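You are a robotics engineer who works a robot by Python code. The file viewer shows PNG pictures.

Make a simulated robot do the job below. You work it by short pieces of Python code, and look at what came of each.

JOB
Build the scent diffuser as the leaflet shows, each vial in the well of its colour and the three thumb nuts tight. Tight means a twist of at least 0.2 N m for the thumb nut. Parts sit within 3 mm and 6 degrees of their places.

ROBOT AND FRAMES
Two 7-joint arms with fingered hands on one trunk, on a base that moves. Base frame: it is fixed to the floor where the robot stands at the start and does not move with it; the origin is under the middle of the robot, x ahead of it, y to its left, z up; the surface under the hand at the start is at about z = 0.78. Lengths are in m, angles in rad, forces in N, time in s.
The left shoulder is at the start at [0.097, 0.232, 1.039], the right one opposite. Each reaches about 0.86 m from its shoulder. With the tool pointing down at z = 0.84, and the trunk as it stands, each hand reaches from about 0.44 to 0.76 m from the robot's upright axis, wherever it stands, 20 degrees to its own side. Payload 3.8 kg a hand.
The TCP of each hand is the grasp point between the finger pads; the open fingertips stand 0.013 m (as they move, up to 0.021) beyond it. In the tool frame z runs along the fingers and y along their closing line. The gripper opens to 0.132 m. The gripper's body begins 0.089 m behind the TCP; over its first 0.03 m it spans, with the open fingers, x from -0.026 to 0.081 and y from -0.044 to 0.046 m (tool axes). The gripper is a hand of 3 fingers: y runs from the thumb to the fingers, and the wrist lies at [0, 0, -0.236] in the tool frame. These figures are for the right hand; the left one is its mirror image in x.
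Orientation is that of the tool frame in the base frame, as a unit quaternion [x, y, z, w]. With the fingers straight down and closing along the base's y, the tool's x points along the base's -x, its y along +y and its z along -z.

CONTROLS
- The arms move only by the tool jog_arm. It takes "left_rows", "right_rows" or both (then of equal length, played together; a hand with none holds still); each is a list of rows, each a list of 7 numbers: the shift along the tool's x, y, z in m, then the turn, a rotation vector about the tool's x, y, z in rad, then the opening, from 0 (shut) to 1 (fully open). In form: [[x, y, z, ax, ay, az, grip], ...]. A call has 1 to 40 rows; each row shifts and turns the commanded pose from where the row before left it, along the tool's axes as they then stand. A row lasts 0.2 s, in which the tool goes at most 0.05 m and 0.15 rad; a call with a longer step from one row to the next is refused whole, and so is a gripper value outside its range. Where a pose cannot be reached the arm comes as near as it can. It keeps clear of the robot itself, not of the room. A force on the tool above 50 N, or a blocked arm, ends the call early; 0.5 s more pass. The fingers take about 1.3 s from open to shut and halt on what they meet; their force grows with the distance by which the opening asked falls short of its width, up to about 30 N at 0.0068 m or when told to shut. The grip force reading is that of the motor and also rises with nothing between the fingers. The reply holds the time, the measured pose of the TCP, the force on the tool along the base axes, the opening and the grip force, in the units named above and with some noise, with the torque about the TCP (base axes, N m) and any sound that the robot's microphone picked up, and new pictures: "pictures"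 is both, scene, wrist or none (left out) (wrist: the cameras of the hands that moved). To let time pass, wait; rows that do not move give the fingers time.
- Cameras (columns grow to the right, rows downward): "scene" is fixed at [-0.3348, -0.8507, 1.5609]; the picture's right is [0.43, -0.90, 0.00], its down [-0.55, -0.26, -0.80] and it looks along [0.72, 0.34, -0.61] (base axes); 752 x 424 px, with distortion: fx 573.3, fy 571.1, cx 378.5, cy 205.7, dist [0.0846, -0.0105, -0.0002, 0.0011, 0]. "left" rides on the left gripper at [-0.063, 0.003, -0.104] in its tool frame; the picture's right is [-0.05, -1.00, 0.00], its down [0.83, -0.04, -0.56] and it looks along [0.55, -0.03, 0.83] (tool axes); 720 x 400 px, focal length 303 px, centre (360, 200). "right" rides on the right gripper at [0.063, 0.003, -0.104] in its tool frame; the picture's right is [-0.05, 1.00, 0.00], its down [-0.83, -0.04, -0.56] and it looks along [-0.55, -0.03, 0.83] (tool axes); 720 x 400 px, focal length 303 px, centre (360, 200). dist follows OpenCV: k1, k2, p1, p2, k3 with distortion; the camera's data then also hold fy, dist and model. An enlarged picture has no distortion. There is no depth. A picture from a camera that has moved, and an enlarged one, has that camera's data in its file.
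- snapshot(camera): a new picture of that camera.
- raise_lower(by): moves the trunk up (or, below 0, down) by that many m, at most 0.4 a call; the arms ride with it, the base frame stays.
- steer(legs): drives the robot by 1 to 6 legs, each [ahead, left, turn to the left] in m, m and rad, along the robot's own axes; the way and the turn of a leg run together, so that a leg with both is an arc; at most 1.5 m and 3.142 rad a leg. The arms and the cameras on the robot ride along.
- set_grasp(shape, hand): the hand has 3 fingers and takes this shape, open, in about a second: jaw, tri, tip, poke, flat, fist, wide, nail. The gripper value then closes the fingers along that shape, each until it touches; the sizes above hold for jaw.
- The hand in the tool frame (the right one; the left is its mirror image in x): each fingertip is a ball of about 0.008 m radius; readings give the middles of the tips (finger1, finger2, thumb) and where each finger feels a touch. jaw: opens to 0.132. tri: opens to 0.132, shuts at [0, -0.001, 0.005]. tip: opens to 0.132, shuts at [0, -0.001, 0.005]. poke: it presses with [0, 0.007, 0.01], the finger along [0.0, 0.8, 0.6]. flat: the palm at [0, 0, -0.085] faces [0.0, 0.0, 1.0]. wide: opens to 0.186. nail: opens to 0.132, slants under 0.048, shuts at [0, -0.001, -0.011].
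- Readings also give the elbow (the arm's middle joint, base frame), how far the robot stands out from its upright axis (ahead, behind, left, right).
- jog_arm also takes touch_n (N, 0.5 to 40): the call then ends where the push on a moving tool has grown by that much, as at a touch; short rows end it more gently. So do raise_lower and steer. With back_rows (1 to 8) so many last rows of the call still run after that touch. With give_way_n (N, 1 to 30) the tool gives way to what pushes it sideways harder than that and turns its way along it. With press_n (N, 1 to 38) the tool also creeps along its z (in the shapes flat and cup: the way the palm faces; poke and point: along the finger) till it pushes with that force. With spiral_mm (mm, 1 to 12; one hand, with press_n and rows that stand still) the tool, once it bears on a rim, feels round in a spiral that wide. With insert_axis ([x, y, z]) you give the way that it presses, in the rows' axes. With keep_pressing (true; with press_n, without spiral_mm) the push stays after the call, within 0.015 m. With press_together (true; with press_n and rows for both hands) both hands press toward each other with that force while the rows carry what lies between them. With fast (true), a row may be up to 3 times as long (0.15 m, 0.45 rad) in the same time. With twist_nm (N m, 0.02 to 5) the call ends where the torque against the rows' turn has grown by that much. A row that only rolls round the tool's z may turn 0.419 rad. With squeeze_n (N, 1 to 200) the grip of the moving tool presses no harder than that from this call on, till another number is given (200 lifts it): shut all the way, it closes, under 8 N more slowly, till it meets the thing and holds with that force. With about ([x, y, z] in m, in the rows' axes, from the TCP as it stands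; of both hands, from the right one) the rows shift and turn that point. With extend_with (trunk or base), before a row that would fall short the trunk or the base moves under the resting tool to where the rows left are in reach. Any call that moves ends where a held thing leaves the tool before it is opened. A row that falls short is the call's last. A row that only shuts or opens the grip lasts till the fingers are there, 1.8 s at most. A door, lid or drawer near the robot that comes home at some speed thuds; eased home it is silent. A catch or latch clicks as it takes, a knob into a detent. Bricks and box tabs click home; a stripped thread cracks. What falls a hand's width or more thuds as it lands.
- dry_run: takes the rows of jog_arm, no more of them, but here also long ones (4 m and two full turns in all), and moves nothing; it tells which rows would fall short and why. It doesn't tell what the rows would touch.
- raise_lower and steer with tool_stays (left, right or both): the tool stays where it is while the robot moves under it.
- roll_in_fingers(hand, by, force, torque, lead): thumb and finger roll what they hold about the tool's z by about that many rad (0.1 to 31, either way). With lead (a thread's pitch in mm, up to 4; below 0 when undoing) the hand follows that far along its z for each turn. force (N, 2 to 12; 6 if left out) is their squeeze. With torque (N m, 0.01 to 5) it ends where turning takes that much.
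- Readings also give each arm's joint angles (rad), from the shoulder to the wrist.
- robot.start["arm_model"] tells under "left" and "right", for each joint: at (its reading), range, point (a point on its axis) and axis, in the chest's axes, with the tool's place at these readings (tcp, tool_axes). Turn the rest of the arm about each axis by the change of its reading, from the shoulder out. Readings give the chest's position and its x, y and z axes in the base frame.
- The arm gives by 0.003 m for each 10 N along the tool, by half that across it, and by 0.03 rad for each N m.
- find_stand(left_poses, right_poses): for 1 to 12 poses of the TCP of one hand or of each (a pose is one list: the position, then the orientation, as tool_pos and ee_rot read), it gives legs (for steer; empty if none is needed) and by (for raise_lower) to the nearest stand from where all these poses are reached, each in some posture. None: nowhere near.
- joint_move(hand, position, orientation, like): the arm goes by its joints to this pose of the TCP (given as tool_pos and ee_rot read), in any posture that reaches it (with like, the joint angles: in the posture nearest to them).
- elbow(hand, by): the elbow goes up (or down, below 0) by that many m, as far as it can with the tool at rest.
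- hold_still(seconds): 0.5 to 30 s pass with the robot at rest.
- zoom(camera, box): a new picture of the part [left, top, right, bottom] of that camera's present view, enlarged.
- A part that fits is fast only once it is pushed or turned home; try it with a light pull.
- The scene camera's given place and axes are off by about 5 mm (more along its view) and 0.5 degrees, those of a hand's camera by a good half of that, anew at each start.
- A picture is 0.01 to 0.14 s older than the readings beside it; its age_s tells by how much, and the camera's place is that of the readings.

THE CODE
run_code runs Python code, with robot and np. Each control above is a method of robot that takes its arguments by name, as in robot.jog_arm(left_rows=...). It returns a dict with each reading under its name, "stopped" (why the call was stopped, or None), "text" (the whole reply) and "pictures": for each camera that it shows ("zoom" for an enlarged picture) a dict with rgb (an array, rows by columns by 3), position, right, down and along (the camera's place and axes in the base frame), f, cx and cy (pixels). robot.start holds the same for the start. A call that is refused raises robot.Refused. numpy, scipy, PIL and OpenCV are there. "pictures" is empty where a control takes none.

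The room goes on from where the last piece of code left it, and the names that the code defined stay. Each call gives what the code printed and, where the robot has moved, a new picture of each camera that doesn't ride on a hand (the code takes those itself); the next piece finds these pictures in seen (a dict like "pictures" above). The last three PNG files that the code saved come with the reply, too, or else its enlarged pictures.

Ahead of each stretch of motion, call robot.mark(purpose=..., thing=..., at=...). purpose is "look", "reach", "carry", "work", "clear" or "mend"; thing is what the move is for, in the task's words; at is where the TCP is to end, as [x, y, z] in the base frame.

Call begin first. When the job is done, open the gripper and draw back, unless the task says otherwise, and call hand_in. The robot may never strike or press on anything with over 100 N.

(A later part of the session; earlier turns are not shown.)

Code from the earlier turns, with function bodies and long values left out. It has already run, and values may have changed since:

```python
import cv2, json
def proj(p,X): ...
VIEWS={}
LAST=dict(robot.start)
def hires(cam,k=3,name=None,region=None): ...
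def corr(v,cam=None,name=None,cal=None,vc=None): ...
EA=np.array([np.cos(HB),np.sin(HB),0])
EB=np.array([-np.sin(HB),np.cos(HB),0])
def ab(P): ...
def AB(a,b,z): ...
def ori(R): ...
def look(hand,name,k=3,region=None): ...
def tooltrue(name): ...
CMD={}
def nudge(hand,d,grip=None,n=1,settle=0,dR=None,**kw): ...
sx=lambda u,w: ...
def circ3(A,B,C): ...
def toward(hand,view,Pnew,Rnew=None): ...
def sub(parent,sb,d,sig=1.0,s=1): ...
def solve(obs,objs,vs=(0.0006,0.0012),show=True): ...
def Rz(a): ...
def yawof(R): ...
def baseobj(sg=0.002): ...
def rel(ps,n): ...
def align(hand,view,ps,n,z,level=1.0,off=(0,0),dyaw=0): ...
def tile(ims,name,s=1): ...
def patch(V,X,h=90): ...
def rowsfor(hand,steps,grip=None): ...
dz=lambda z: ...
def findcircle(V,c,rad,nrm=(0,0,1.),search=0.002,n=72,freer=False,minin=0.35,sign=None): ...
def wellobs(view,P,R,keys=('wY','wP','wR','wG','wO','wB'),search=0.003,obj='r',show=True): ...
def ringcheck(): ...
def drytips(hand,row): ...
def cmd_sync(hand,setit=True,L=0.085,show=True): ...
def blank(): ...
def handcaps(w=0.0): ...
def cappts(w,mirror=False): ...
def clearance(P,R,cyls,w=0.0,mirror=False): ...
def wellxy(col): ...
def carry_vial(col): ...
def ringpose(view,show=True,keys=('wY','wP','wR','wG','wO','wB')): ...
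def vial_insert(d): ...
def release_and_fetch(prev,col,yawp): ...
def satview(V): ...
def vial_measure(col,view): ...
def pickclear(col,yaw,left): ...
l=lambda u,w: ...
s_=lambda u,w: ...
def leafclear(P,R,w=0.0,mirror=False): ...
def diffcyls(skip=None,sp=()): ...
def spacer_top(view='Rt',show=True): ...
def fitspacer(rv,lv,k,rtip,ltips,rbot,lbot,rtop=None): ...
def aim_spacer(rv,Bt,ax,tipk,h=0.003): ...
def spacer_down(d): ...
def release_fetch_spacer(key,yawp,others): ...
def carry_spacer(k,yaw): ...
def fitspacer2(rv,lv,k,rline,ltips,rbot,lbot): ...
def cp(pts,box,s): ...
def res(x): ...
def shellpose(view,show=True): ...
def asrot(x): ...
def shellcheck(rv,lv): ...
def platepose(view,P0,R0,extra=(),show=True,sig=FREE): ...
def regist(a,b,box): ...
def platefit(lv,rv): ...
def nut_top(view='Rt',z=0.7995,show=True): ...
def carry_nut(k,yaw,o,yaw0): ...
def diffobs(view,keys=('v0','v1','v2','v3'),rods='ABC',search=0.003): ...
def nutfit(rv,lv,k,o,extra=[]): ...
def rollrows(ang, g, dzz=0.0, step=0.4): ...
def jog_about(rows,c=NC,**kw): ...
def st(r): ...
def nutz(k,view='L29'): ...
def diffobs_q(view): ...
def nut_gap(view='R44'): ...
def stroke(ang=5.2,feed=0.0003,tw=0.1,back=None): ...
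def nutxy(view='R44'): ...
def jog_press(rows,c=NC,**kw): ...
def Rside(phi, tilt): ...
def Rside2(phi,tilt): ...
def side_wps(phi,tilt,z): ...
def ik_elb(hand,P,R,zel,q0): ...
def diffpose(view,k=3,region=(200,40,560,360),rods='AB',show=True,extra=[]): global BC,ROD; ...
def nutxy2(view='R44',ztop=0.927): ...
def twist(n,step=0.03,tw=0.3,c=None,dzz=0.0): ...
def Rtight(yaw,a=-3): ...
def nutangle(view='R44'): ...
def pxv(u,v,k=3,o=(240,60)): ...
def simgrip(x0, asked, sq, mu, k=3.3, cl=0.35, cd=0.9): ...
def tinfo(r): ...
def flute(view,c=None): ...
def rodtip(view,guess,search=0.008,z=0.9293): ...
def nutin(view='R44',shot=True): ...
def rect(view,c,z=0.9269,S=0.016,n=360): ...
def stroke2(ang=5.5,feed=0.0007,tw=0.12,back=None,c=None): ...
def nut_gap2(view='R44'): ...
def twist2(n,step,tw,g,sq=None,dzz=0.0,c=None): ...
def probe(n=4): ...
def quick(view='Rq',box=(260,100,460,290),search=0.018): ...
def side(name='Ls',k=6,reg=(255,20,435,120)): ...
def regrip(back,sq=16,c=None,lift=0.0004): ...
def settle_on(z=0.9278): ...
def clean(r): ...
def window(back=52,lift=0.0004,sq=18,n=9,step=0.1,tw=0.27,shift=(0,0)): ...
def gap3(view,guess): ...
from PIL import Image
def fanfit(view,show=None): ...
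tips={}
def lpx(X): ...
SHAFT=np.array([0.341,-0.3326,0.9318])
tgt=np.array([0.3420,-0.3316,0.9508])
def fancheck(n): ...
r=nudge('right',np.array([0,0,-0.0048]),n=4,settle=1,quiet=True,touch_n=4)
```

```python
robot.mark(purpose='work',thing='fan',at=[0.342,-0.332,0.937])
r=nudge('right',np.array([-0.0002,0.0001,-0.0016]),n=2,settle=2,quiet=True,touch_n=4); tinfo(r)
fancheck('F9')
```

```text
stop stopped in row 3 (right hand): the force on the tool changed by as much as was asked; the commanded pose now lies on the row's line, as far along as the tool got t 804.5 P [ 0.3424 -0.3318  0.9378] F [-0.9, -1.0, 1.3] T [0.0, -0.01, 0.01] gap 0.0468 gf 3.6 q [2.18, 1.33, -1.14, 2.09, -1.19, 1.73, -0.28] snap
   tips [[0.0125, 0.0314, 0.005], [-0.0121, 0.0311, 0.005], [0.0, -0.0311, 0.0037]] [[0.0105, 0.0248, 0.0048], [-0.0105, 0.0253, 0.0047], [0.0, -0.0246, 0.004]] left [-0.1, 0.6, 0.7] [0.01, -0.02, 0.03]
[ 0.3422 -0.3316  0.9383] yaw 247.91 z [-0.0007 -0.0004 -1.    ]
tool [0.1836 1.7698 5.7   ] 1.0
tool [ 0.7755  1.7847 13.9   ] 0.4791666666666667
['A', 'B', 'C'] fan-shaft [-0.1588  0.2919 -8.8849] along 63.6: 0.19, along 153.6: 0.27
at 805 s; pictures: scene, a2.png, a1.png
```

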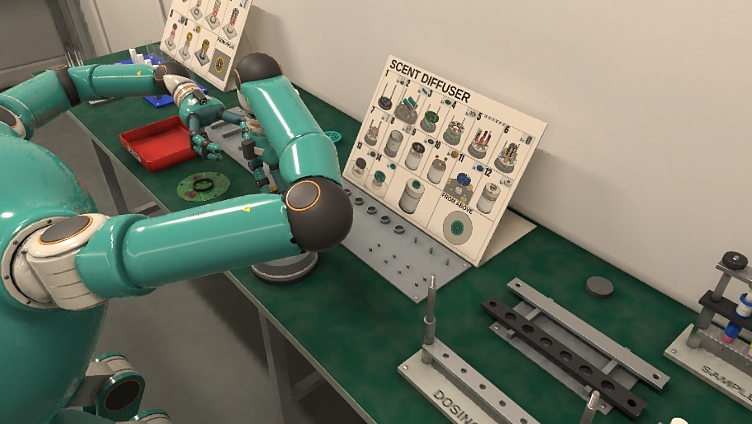

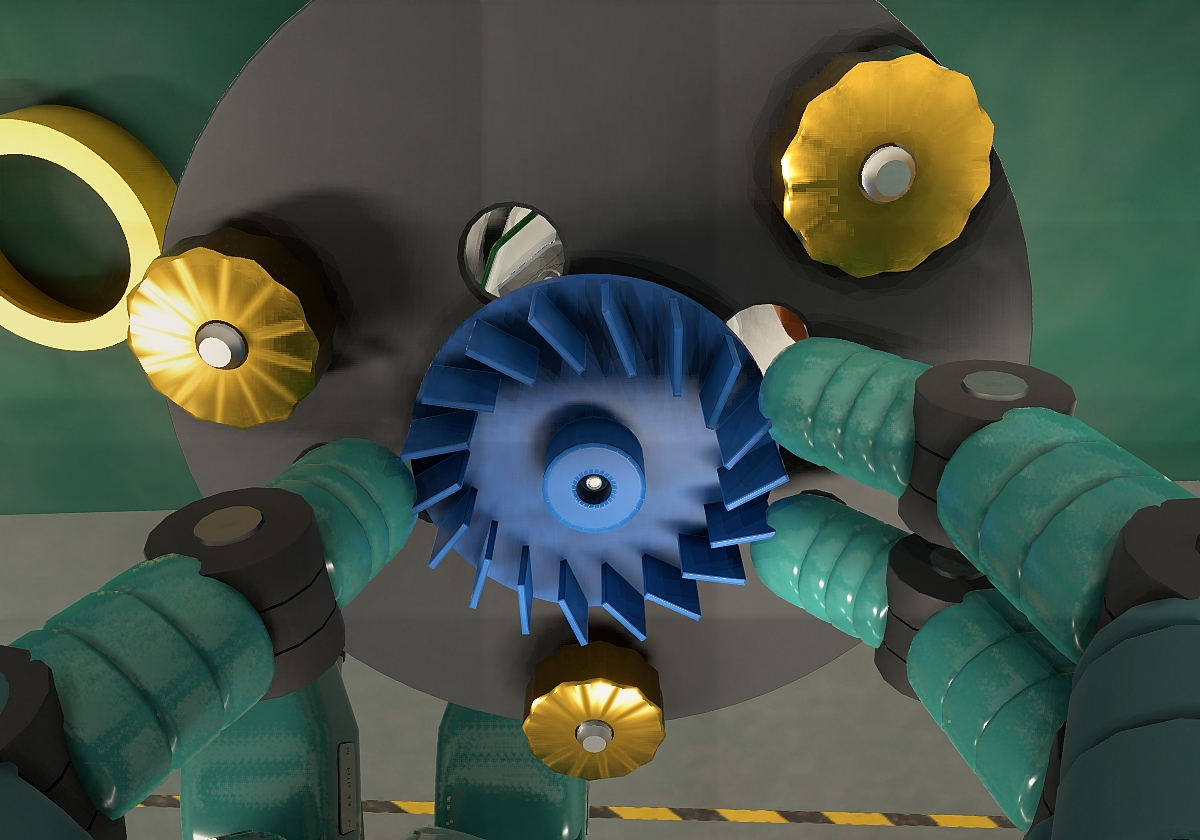

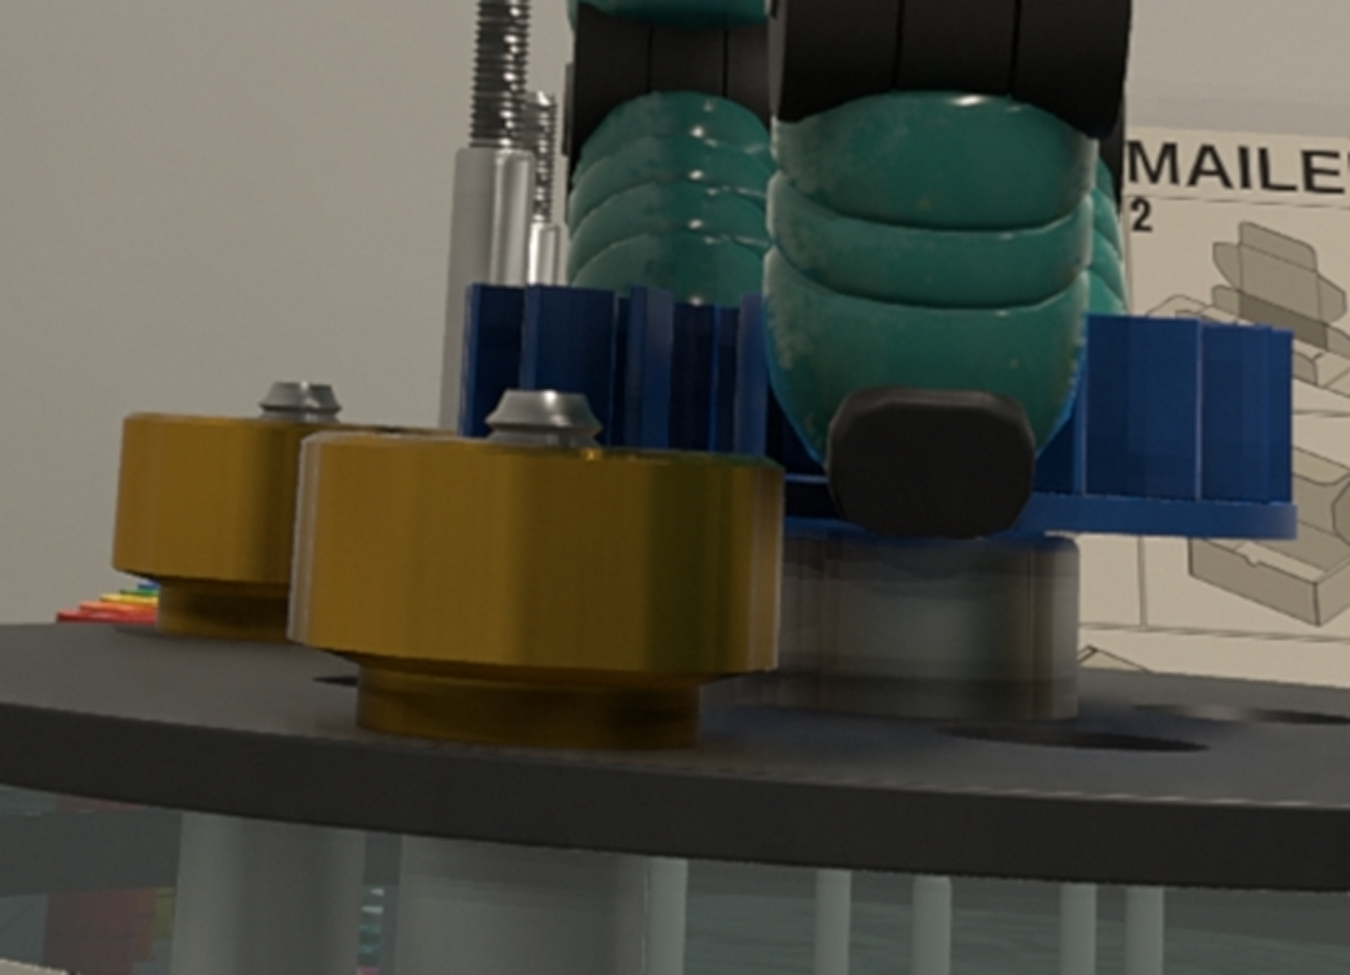

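```python
v,_=hires('scene',6,'S100',(345,130,525,260)); Image.fromarray(v['rgb']).save('a1.png')
v,_=hires('scene',6,'S101',(225,70,360,165)); Image.fromarray(v['rgb']).save('a2.png')
v,_=hires('scene',6,'S102',(550,255,675,325)); Image.fromarray(v['rgb']).save('a3.png')
print([(k,v['cam']) for k,v in VIEWS.items()][:80])
```

```text
[('R0', 'right'), ('L0', 'left'), ('S0', 'scene'), ('S0b', 'scene'), ('R0b', 'right'), ('R1', 'right'), ('L1', 'left'), ('S1', 'scene'), ('R2', 'right'), ('L2', 'left'), ('S2', 'scene'), ('R2b', 'right'), ('R3', 'right'), ('L2x', 'left'), ('R4', 'right'), ('R5', 'right'), ('R6', 'right'), ('R7', 'right'), ('L2y', 'left'), ('Sx', 'scene'), ('R8', 'right'), ('R9', 'right'), ('R10', 'right'), ('R11', 'right'), ('R12', 'right'), ('R13', 'right'), ('R14', 'right'), ('L3', 'left'), ('L3b', 'left'), ('Sp', 'scene'), ('L3c', 'left'), ('L4', 'left'), ('L5', 'left'), ('R15', 'right'), ('L6', 'left'), ('L7', 'left'), ('R16', 'right'), ('R16p', 'right'), ('L8', 'left'), ('R17', 'right'), ('L9', 'left'), ('R18', 'right'), ('L10', 'left'), ('R19', 'right'), ('L11', 'left'), ('R20', 'right'), ('R21', 'right'), ('L12', 'left'), ('R22', 'right'), ('L13', 'left'), ('R23', 'right'), ('R24', 'right'), ('R25', 'right'), ('R26', 'right'), ('Rt', 'right'), ('R27', 'right'), ('L14', 'left'), ('Sc', 'scene'), ('R28', 'right'), ('Sl', 'scene'), ('Sl2', 'scene'), ('L15', 'left'), ('L16', 'left'), ('R29', 'right'), ('L17', 'left'), ('R30', 'right'), ('R31', 'right'), ('S5', 'scene'), ('L18', 'left'), ('S6', 'scene'), ('L19', 'left'), ('Rt2', 'right'), ('R32', 'right'), ('L20', 'left'), ('R33', 'right'), ('L21', 'left'), ('S7', 'scene'), ('S8', 'scene'), ('R34', 'right'), ('L22', 'left')]
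at 805 s; pictures: a1.png, a2.png, a3.png
```

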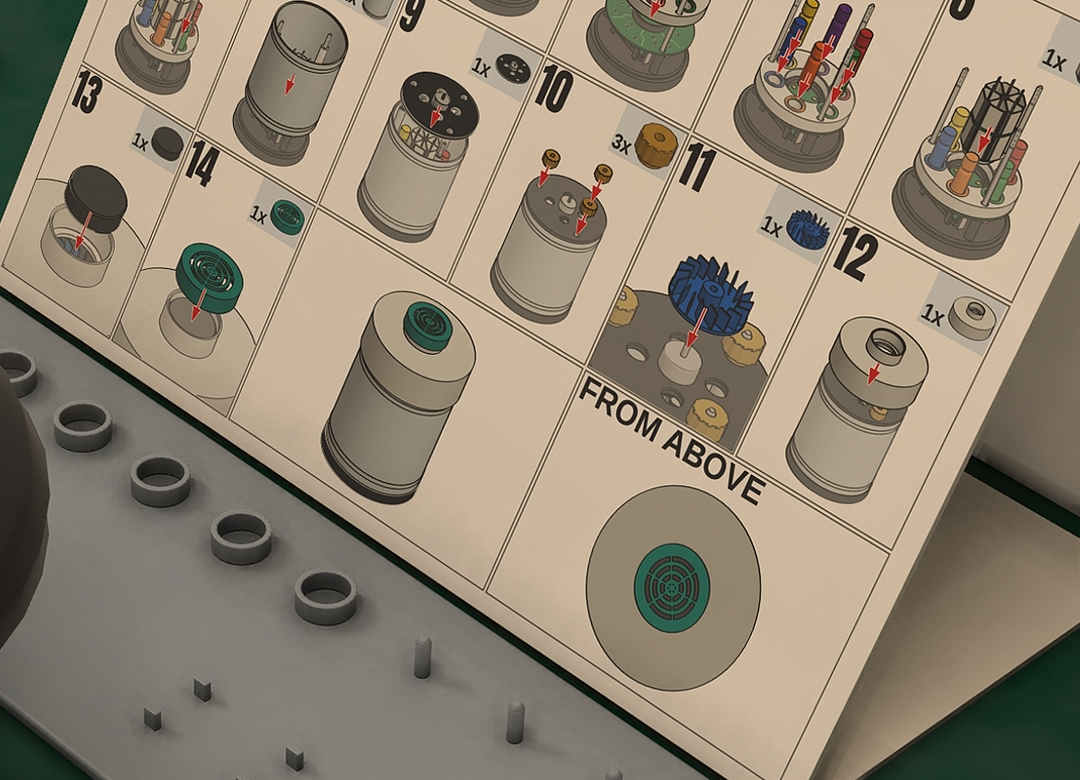

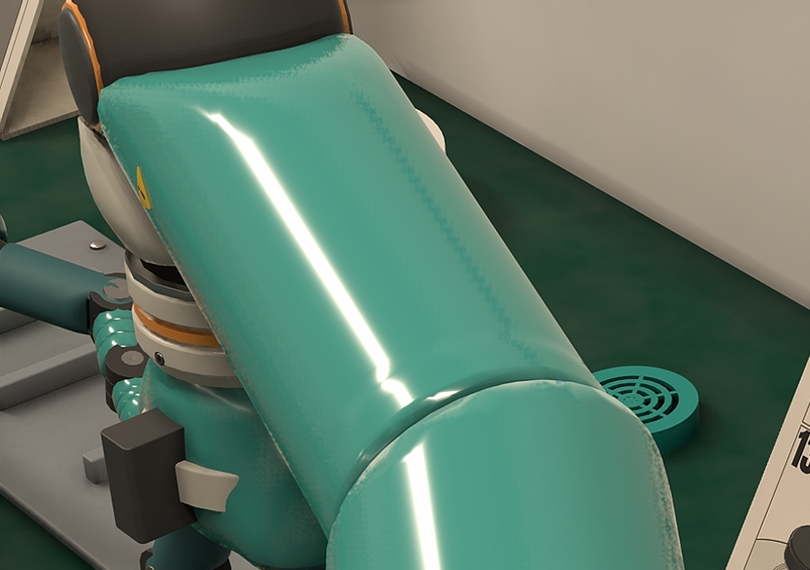

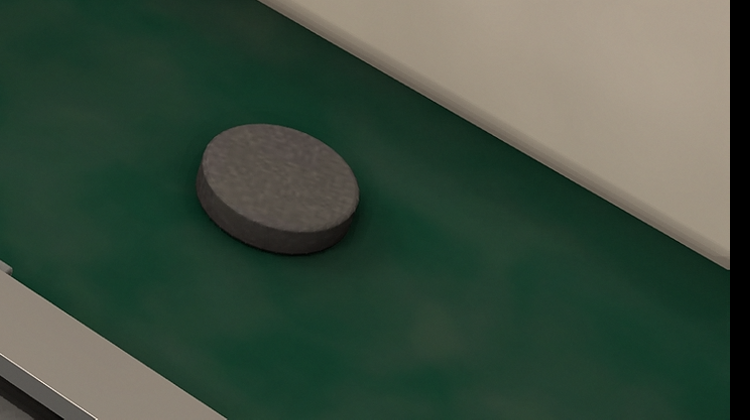

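```python
for k,v in VIEWS.items():
    if v['cam']=='scene': print(k,v['rgb'].shape,round(v['f']/573.3,1),'x0 %.0f y0 %.0f'%(378.5-v['cx']/(v['f']/573.3),205.7-v['cy']/(v['f']/573.3)))
for nm,P in dict(cap=(0.883,0.041,0.8),grille=(0.79,-0.18,0.79),filt=(0.526,-0.9,0.79),BC=(0.341,-0.3326,0.9)).items(): print(nm,ab(np.array(P)))
print(LAST.keys())
blank()
```

```text
S0 (1272, 2256, 3) 3.0 x0 0 y0 0
S0b (660, 720, 3) 6.0 x0 250 y0 185
S1 (1160, 1440, 3) 4.0 x0 60 y0 20
S2 (1200, 1520, 3) 4.0 x0 100 y0 70
Sx (420, 480, 3) 6.0 x0 255 y0 215
Sp (360, 570, 3) 6.0 x0 200 y0 105
Sc (300, 330, 3) 6.0 x0 80 y0 80
Sl (330, 270, 3) 6.0 x0 490 y0 125
Sl2 (228, 192, 3) 6.0 x0 360 y0 112
S5 (848, 1504, 3) 2.0 x0 0 y0 0
S6 (540, 540, 3) 6.0 x0 380 y0 180
S7 (840, 1200, 3) 6.0 x0 345 y0 115
S8 (840, 1020, 3) 6.0 x0 245 y0 205
S9 (360, 510, 3) 6.0 x0 250 y0 235
S10 (390, 540, 3) 6.0 x0 255 y0 135
S90 (920, 1200, 3) 4.0 x0 260 y0 60
S91 (660, 720, 3) 6.0 x0 235 y0 190
S92 (1080, 1260, 3) 6.0 x0 170 y0 120
S93 (330, 360, 3) 6.0 x0 325 y0 205
S100 (780, 1080, 3) 6.0 x0 345 y0 130
S101 (570, 810, 3) 6.0 x0 225 y0 70
S102 (420, 750, 3) 6.0 x0 550 y0 255
cap [0.7934 0.3897]
grille [0.7963 0.1499]
filt [ 0.8412 -0.6156]
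BC [ 0.4453 -0.169 ]
dict_keys(['stopped', 'text', 'clock', 'left_tool_pos', 'left_ee_rot', 'left_force', 'left_wrist_torque', 'left_finger_gap', 'left_finger_force', 'left_shape', 'left_fingertips', 'left_joint angles', 'left_elbow', 'right_tool_pos', 'right_ee_rot', 'right_force', 'right_wrist_torque', 'right_finger_gap', 'right_finger_force', 'right_shape', 'right_fingertips', 'right_joint angles', 'right_elbow', 'trunk travel left (down, up)', 'robot x, y, heading', 'stands out', 'chest position', 'chest axes', 'pictures', 'arm_model', "left joints allow a turn about the tool's z of", "right joints allow a turn about the tool's z of", 'right_touch', 'left_mean force', 'right_mean force', 'stopped in row 5 (right hand)', 'stopped in row 3 (right hand)', 'left_touch', 'stopped in row 3 (left hand)', 'stopped in row 25 (left hand)', 'stopped in row 9 (right hand)', 'stopped in row 10 (right hand)', 'stopped in row 8 (left hand)', 'stopped in row 26 (right hand)', 'stopped in row 17 (right hand)', 'fingers rolled', 'strokes', 'stopped in row 4 (right hand)', 'stopped in row 6 (right hand)', 'heard'])
at 805 s; pictures: z0.png
```

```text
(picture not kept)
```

```python
im=VIEWS['S1']['rgb']; print(im.shape)
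c=im[230:560,700:1180]; Image.fromarray(cv2.resize(c,None,fx=3,fy=3,interpolation=cv2.INTER_CUBIC)).save('a1.png')
Image.fromarray(VIEWS['S1']['rgb']).save('a2.png')
# which hand views hold the cap / grille
for nm,P in dict(cap=(0.883,0.041,0.8),grille=(0.79,-0.18,0.79),filt=(0.526,-0.9,0.79)).items():
    out=[]
    for k,v in VIEWS.items():
        if v['cam']=='scene': continue
        V=corr(k); d=(np.array(P)-V['position'])@V['along']
        if d<=0: continue
        u,w=proj(V,np.array(P))[0]
        if 0<u<v['rgb'].shape[1] and 0<w<v['rgb'].shape[0]: out.append((k,int(u),int(w),round(V['f']/d/1000,1)))
    print(nm,out)
```

```text
(1160, 1440, 3)
cap [('R0', 1908, 1088, np.float64(1.7)), ('R14', 354, 963, np.float64(1.3)), ('R23', 358, 963, np.float64(1.3))]
grille [('R0', 1561, 993, np.float64(1.8)), ('R5', 258, 1028, np.float64(2.3)), ('R14', 396, 765, np.float64(1.5)), ('L4', 2094, 727, np.float64(4.1)), ('L10', 2092, 211, np.float64(5.9)), ('R23', 399, 766, np.float64(1.5)), ('R24', 137, 1403, np.float64(4.1)), ('R34', 7, 659, np.float64(1.4))]
filt [('R1', 777, 1045, np.float64(1.7)), ('R9', 370, 1110, np.float64(3.0)), ('L19', 540, 890, np.float64(2.8)), ('L31', 1178, 162, np.float64(1.2)), ('L72', 1180, 154, np.float64(1.2)), ('L73', 1069, 68, np.float64(0.9))]
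at 805 s; pictures: a1.png, a2.png
```

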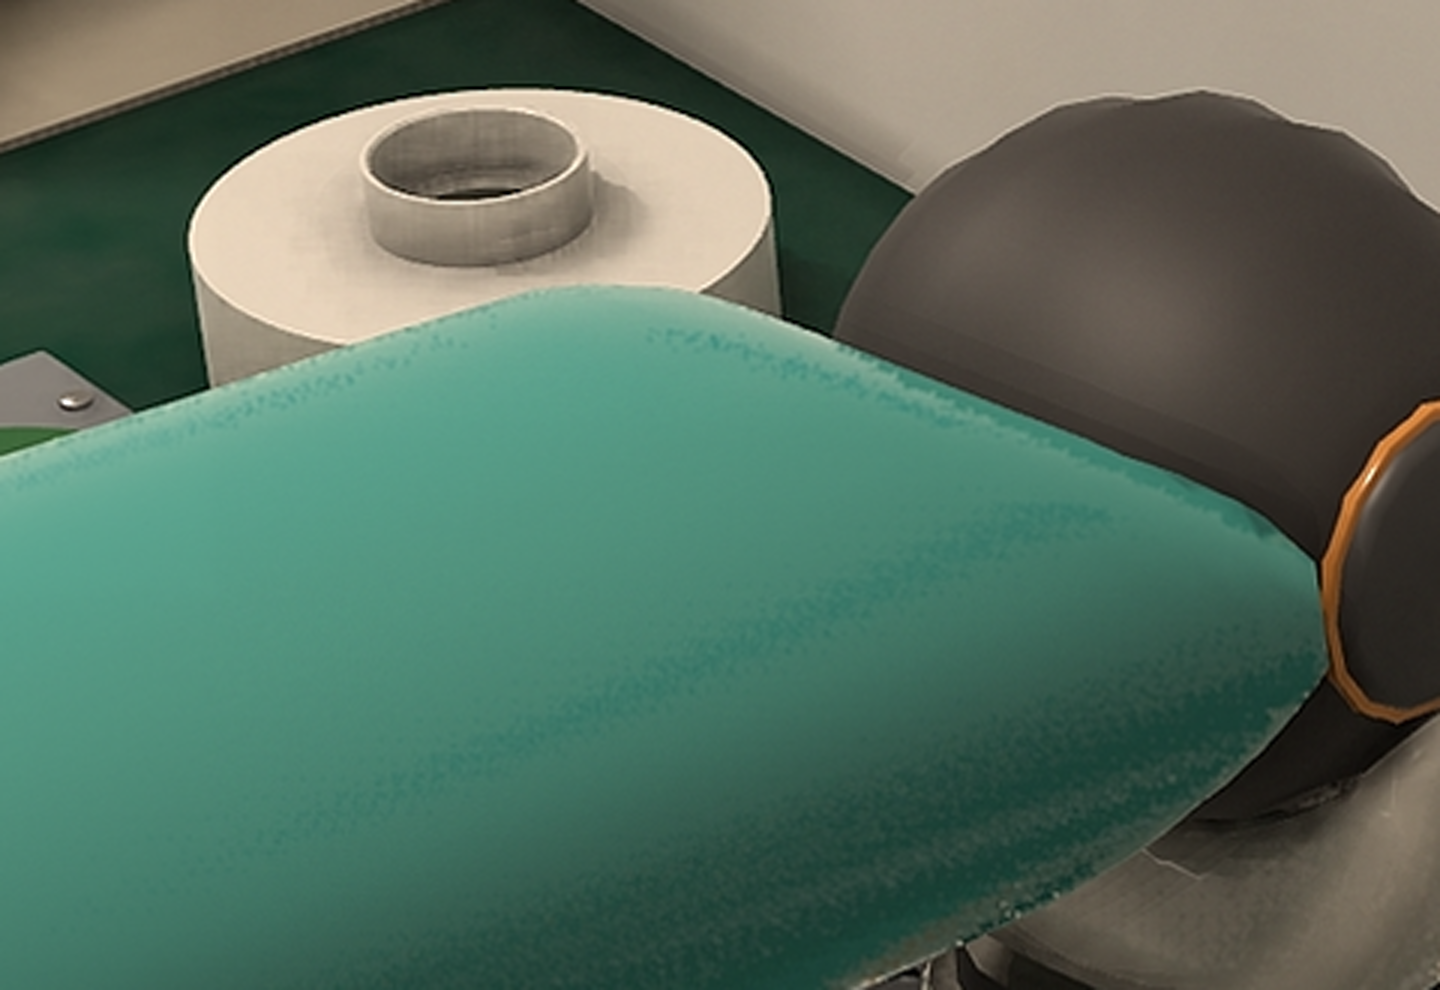

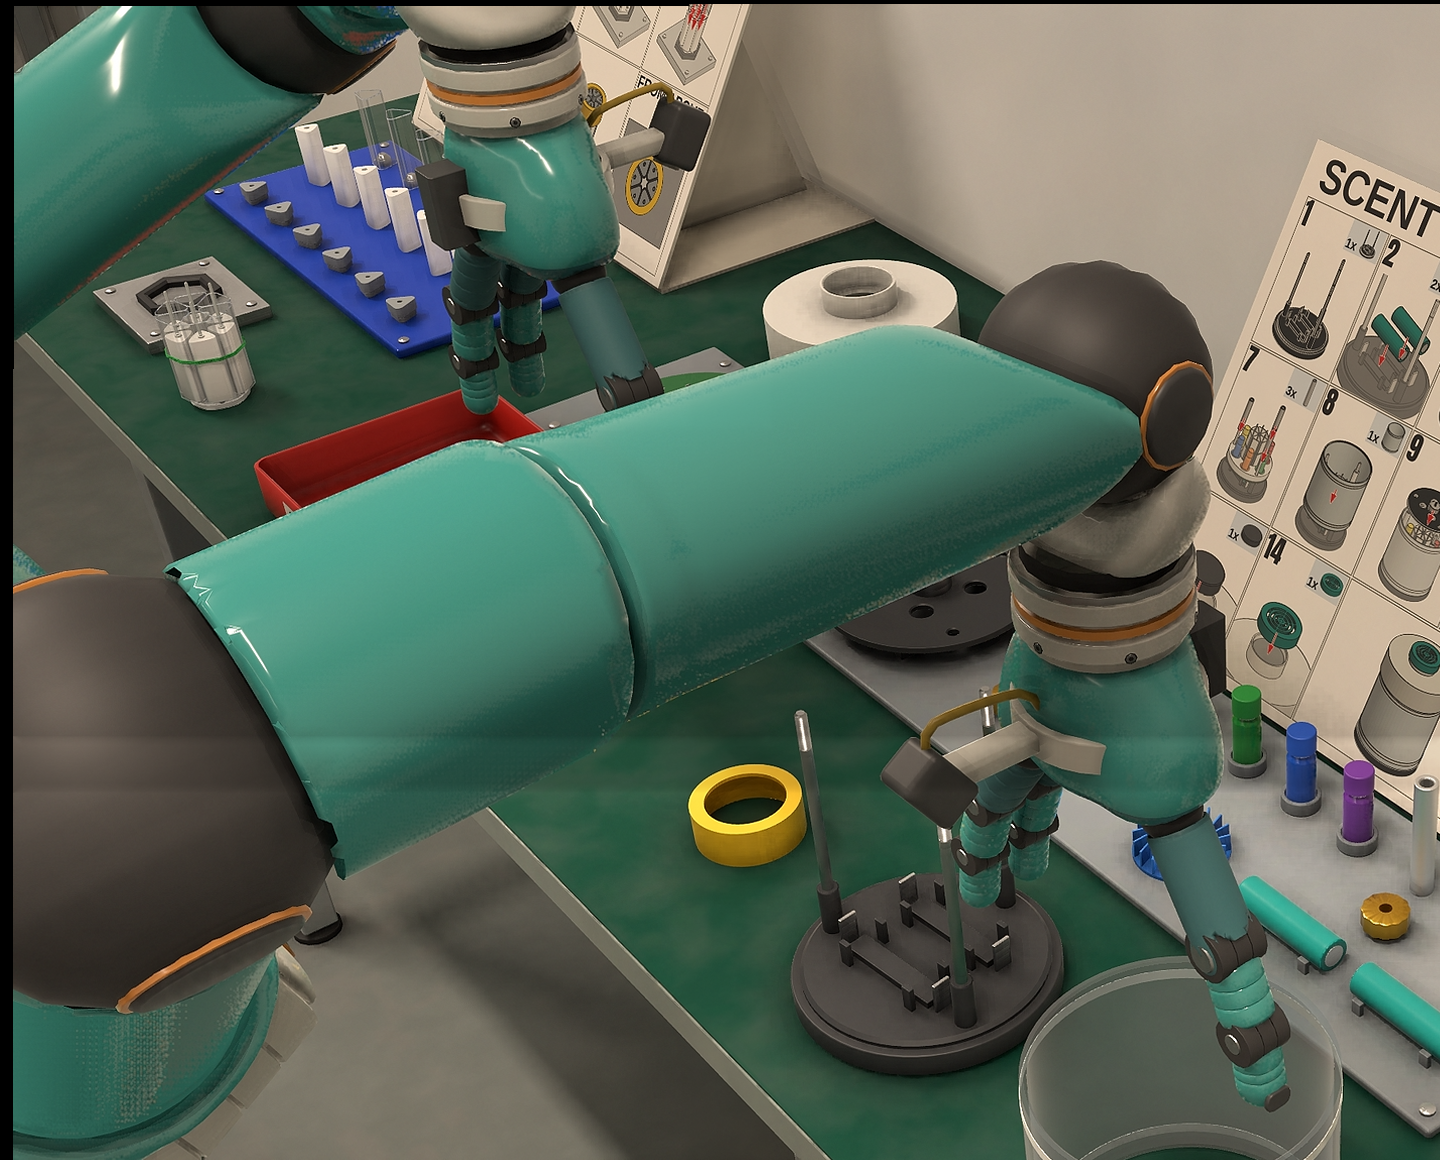

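```python
for k in ['stands out','robot x, y, heading','trunk travel left (down, up)','chest position','chest axes','left_elbow','right_elbow','left_joint angles']: print(k,LAST[k])
print(EA,EB,np.degrees(np.arctan2(EA[1],EA[0])))
im=VIEWS['S0']['rgb']; c=im[230:470,700:1080]; Image.fromarray(cv2.resize(c,None,fx=3.8,fy=3.8,interpolation=cv2.INTER_CUBIC)).save('a1.png')
Image.fromarray(cv2.resize(im,None,fx=0.65,fy=0.65,interpolation=cv2.INTER_AREA)).save('a2.png')
im=VIEWS['R0']['rgb']; c=im[850:1200,1400:2160]; Image.fromarray(cv2.resize(c,None,fx=1.9,fy=1.9,interpolation=cv2.INTER_CUBIC)).save('a3.png')
```

```text
stands out [0.518, 0.284, 0.553, 0.514]
robot x, y, heading [0.019, -0.0019, -0.403]
trunk travel left (down, up) [-0.322, 0.159]
chest position [0.0648, -0.0235, 1.0226]
chest axes [[0.7885, -0.3337, -0.5167], [0.3897, 0.9209, 0.0], [0.4758, -0.2014, 0.8562]]
left_elbow [0.4807, 0.3233, 0.9597]
right_elbow [0.1408, -0.5443, 1.1172]
left_joint angles [1.368, 1.237, -0.646, 2.121, -0.888, 0.651, 0.789]
[ 0.9171 -0.3987  0.    ] [0.3987 0.9171 0.    ] -23.5
at 805 s; pictures: a1.png, a2.png, a3.png
```

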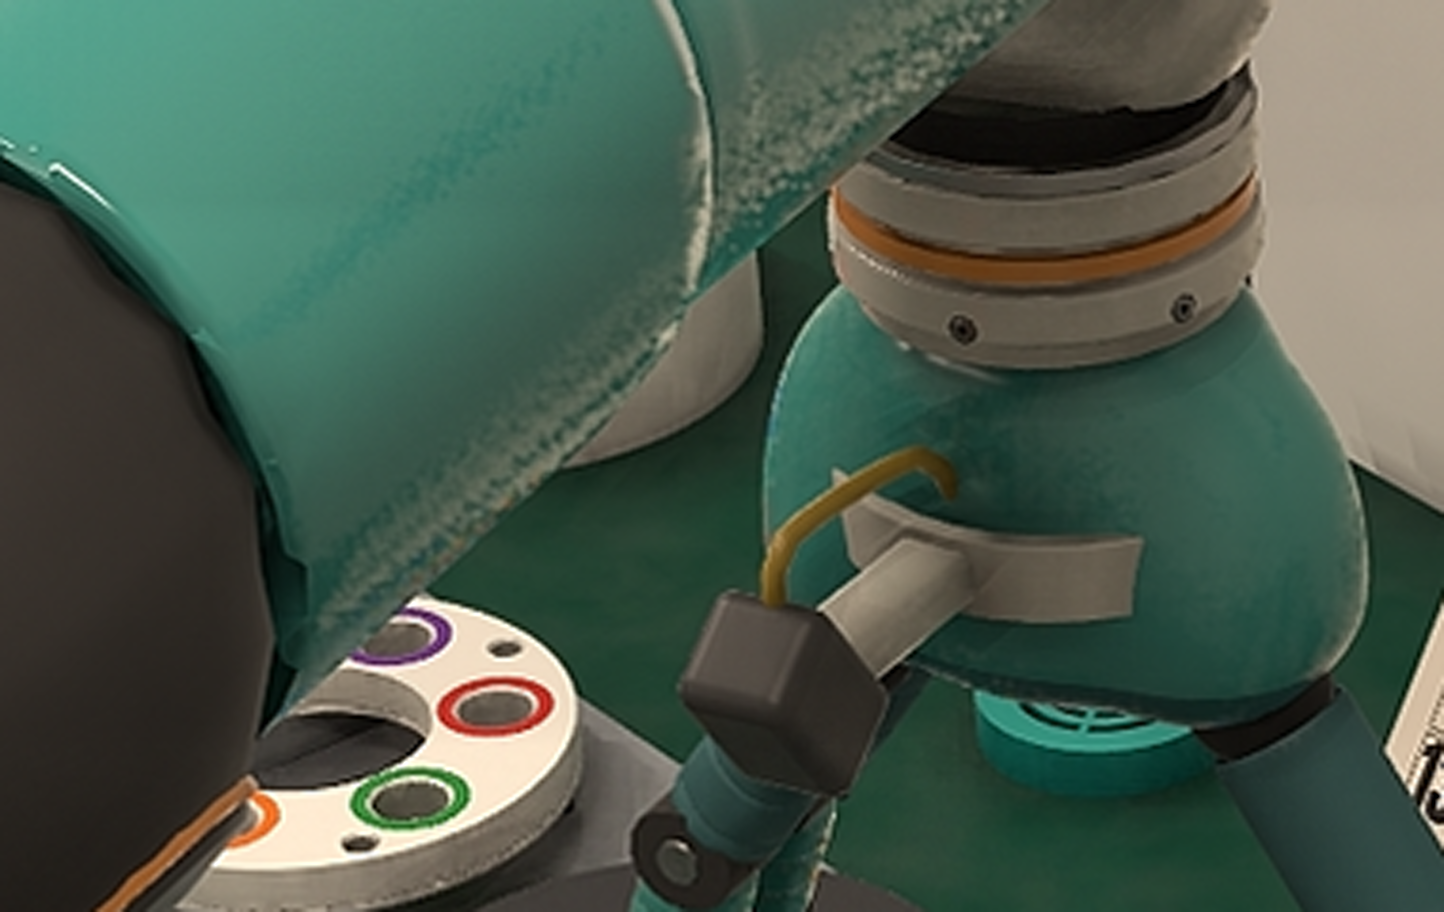

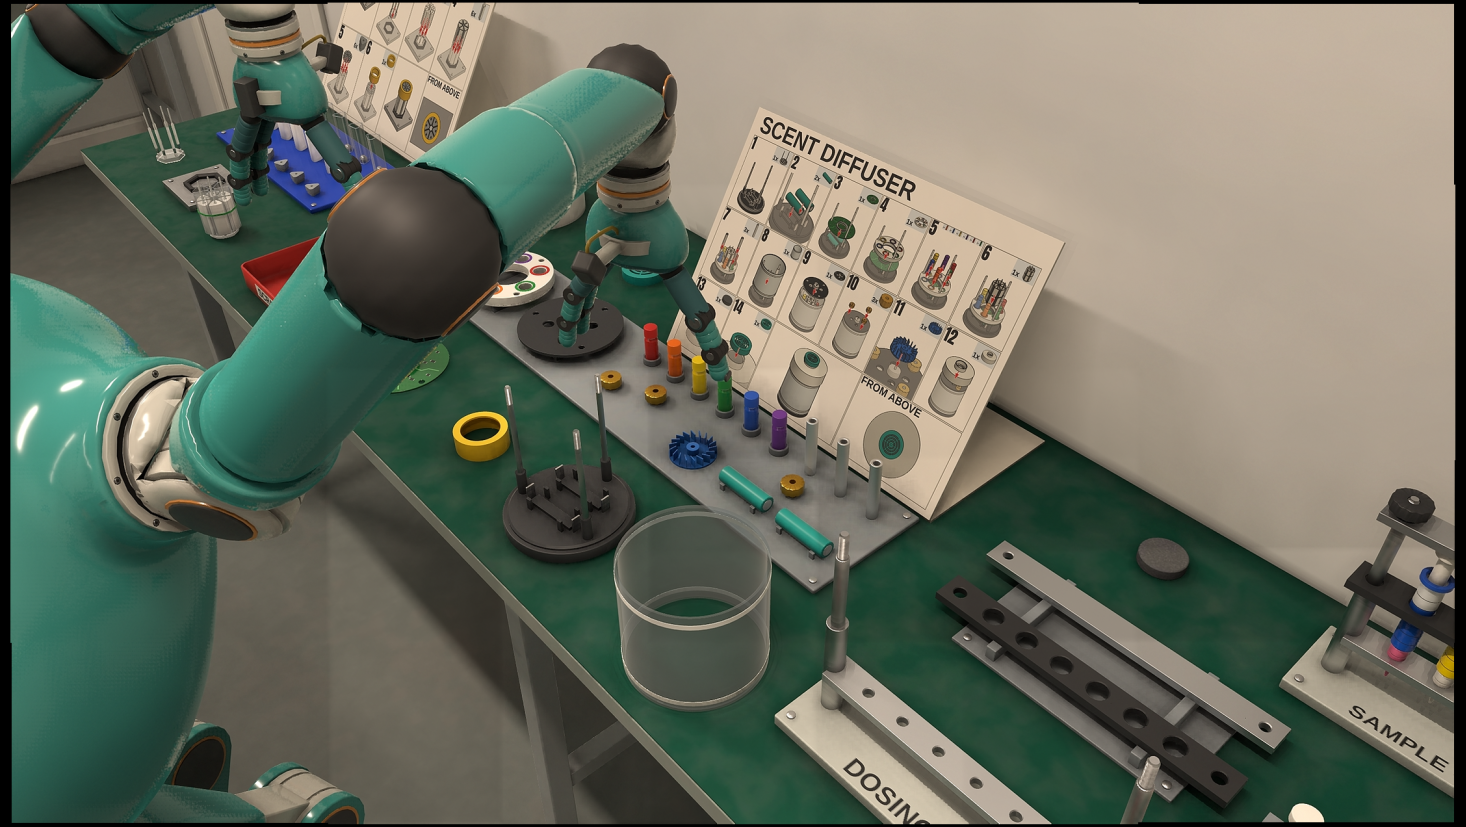

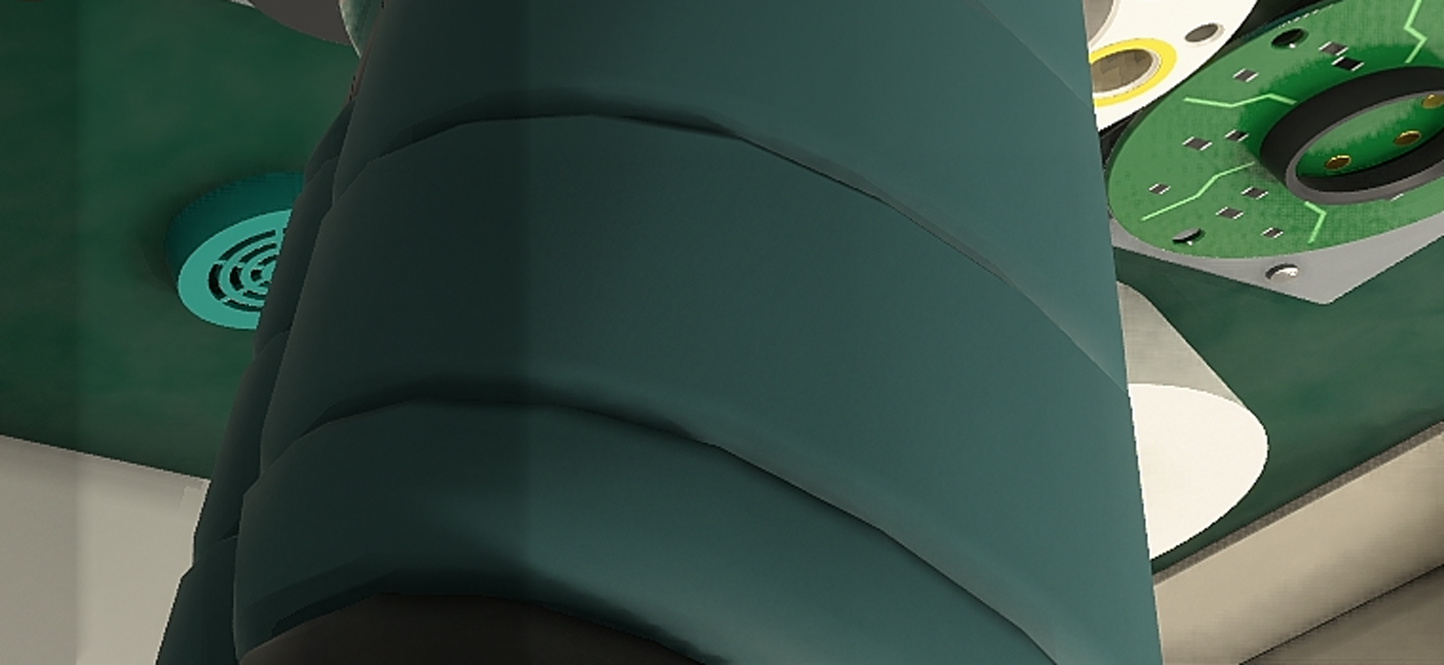

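```python
print(robot.start['stands out'], robot.start['chest position'], robot.start['trunk travel left (down, up)'])
look('right','RB1',2); Image.fromarray(VIEWS['RB1']['rgb']).save('a1.png')
look('left','LB1',2); Image.fromarray(VIEWS['LB1']['rgb'][::-1,::-1]).save('a2.png')
P=AB(0.28,-0.2,0.15); out=[]
for k,v in VIEWS.items():
    V=corr(k); d=(np.array(P)-V['position'])@V['along']
    if d<=0: continue
    u,w=proj(V,np.array(P))[0]
    if 0<u<v['rgb'].shape[1] and 0<w<v['rgb'].shape[0]: out.append((k,int(u),int(w),np.round(ab(V['position']),2).tolist()))
print(out)
```

```text
[0.455, 0.283, 0.296, 0.534] [0.0511, 0.0005, 1.0241] [-0.325, 0.157]
[('L0', 1275, 279, [0.42, 0.11]), ('L1', 1204, 191, [0.44, -0.06]), ('R2', 1466, 175, [0.6, -0.34]), ('L2', 1527, 486, [0.72, 0.33]), ('R3', 1510, 195, [0.59, -0.35]), ('R4', 1509, 197, [0.59, -0.35]), ('R5', 1471, 82, [0.42, -0.25]), ('R14', 1327, 424, [0.55, -0.45]), ('L3', 1526, 485, [0.72, 0.33]), ('L3c', 607, 759, [0.72, 0.33]), ('L4', 1074, 731, [0.67, 0.41]), ('L7', 919, 189, [0.48, -0.13]), ('L8', 553, 43, [0.48, -0.13]), ('L9', 883, 226, [0.48, -0.13]), ('L10', 1009, 653, [0.67, 0.27]), ('L11', 915, 192, [0.48, -0.13]), ('L12', 518, 26, [0.48, -0.13]), ('L13', 1336, 750, [0.46, 0.69]), ('R23', 1329, 423, [0.55, -0.45]), ('R28', 1191, 464, [0.7, -0.37]), ('L15', 1070, 648, [0.46, 0.67]), ('L16', 412, 139, [0.47, -0.13]), ('L17', 417, 174, [0.47, -0.13]), ('R31', 868, 541, [0.7, -0.37]), ('R32', 278, 151, [0.56, -0.17]), ('R33', 291, 267, [0.55, -0.17]), ('R34', 800, 233, [0.51, -0.41]), ('R35', 807, 244, [0.51, -0.41]), ('R36', 800, 234, [0.51, -0.41]), ('R37', 743, 217, [0.47, -0.24]), ('R38', 791, 183, [0.47, -0.24]), ('L24', 479, 727, [0.67, 0.13]), ('L25', 612, 387, [0.67, 0.13]), ('L26', 413, 569, [0.67, 0.13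]), ('L27', 397, 207, [0.48, -0.13]), ('R53', 533, 333, [0.67, -0.04]), ('R54', 630, 243, [0.67, -0.04]), ('R55', 526, 45, [0.37, -0.11]), ('R62', 908, 106, [0.53, -0.24]), ('R66', 658, 65, [0.53, -0.24]), ('R72', 539, 85, [0.54, -0.12]), ('R73', 539, 85, [0.54, -0.12]), ('F1', 443, 649, [0.67, -0.2]), ('F2', 373, 141, [0.67, -0.2]), ('F3', 454, 301, [0.67, -0.2]), ('F4', 456, 294, [0.67, -0.2]), ('F5', 639, 217, [0.51, -0.17]), ('F6', 635, 216, [0.51, -0.17]), ('F7', 636, 220, [0.51, -0.17]), ('F8', 636, 222, [0.51, -0.17]), ('F9', 636, 222, [0.51, -0.17]), ('RB1', 744, 188, [0.51, -0.17])]
at 805 s; pictures: a1.png, a2.png
```

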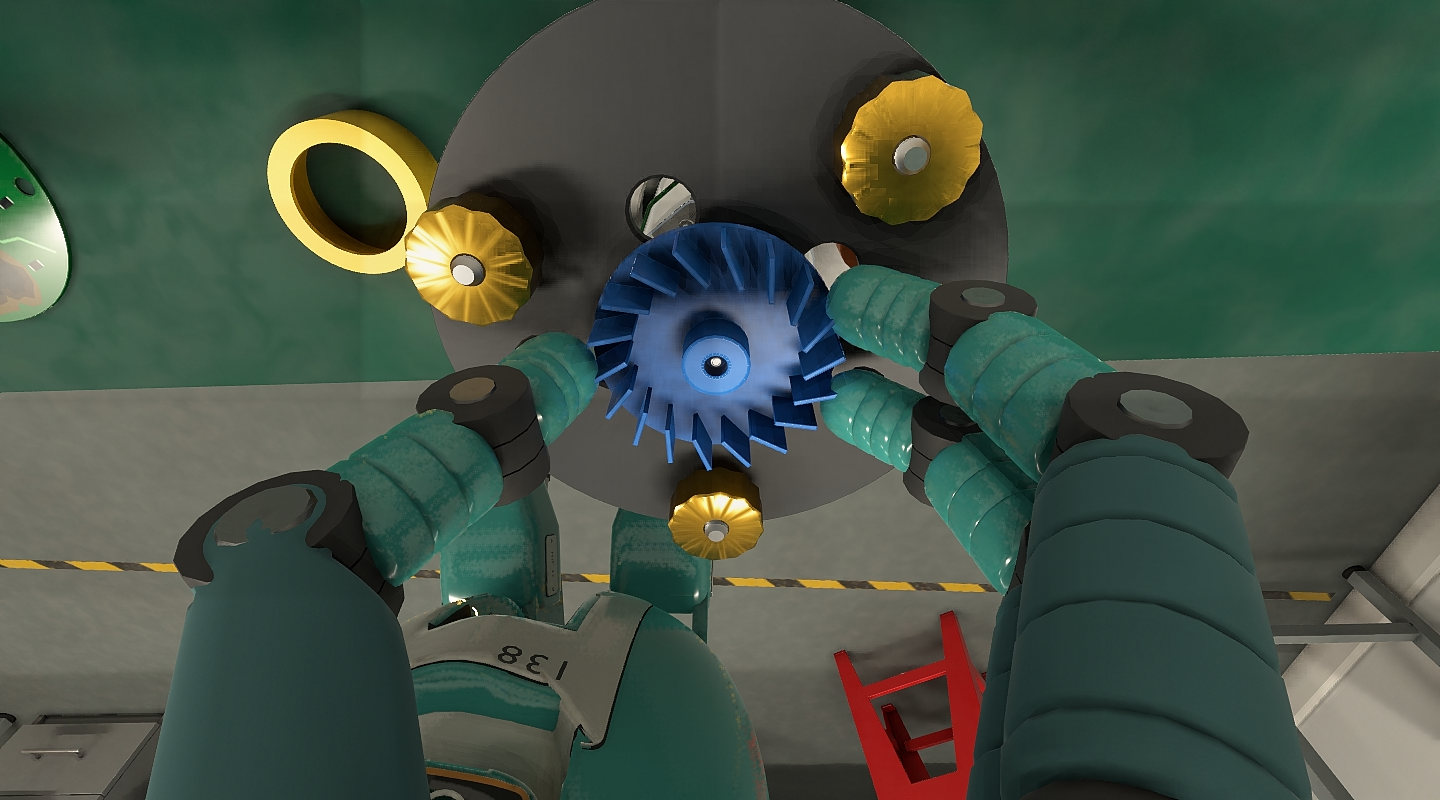

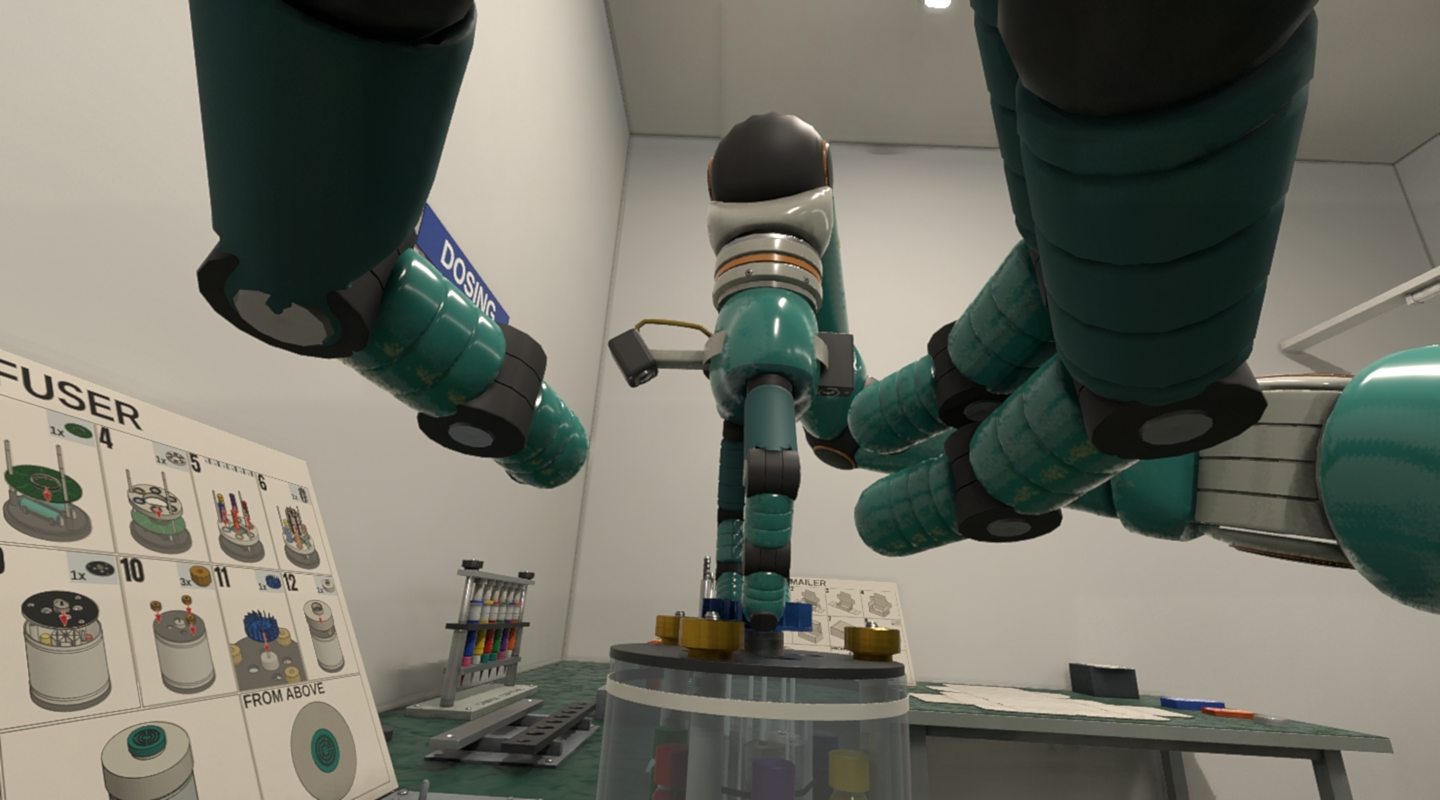

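```python
def fit1400(im):
    s=min(1,1400/im.shape[1]); return cv2.resize(im,None,fx=s,fy=s,interpolation=cv2.INTER_AREA)
for i,k in enumerate(['L0','R5','L13']):
    print(k,VIEWS[k]['rgb'].shape); Image.fromarray(fit1400(VIEWS[k]['rgb'])).save('a%d.png'%(i+1))
```

```text
L0 (1200, 2160, 3)
R5 (1200, 2160, 3)
L13 (1200, 2160, 3)
at 805 s; pictures: a1.png, a2.png, a3.png
```

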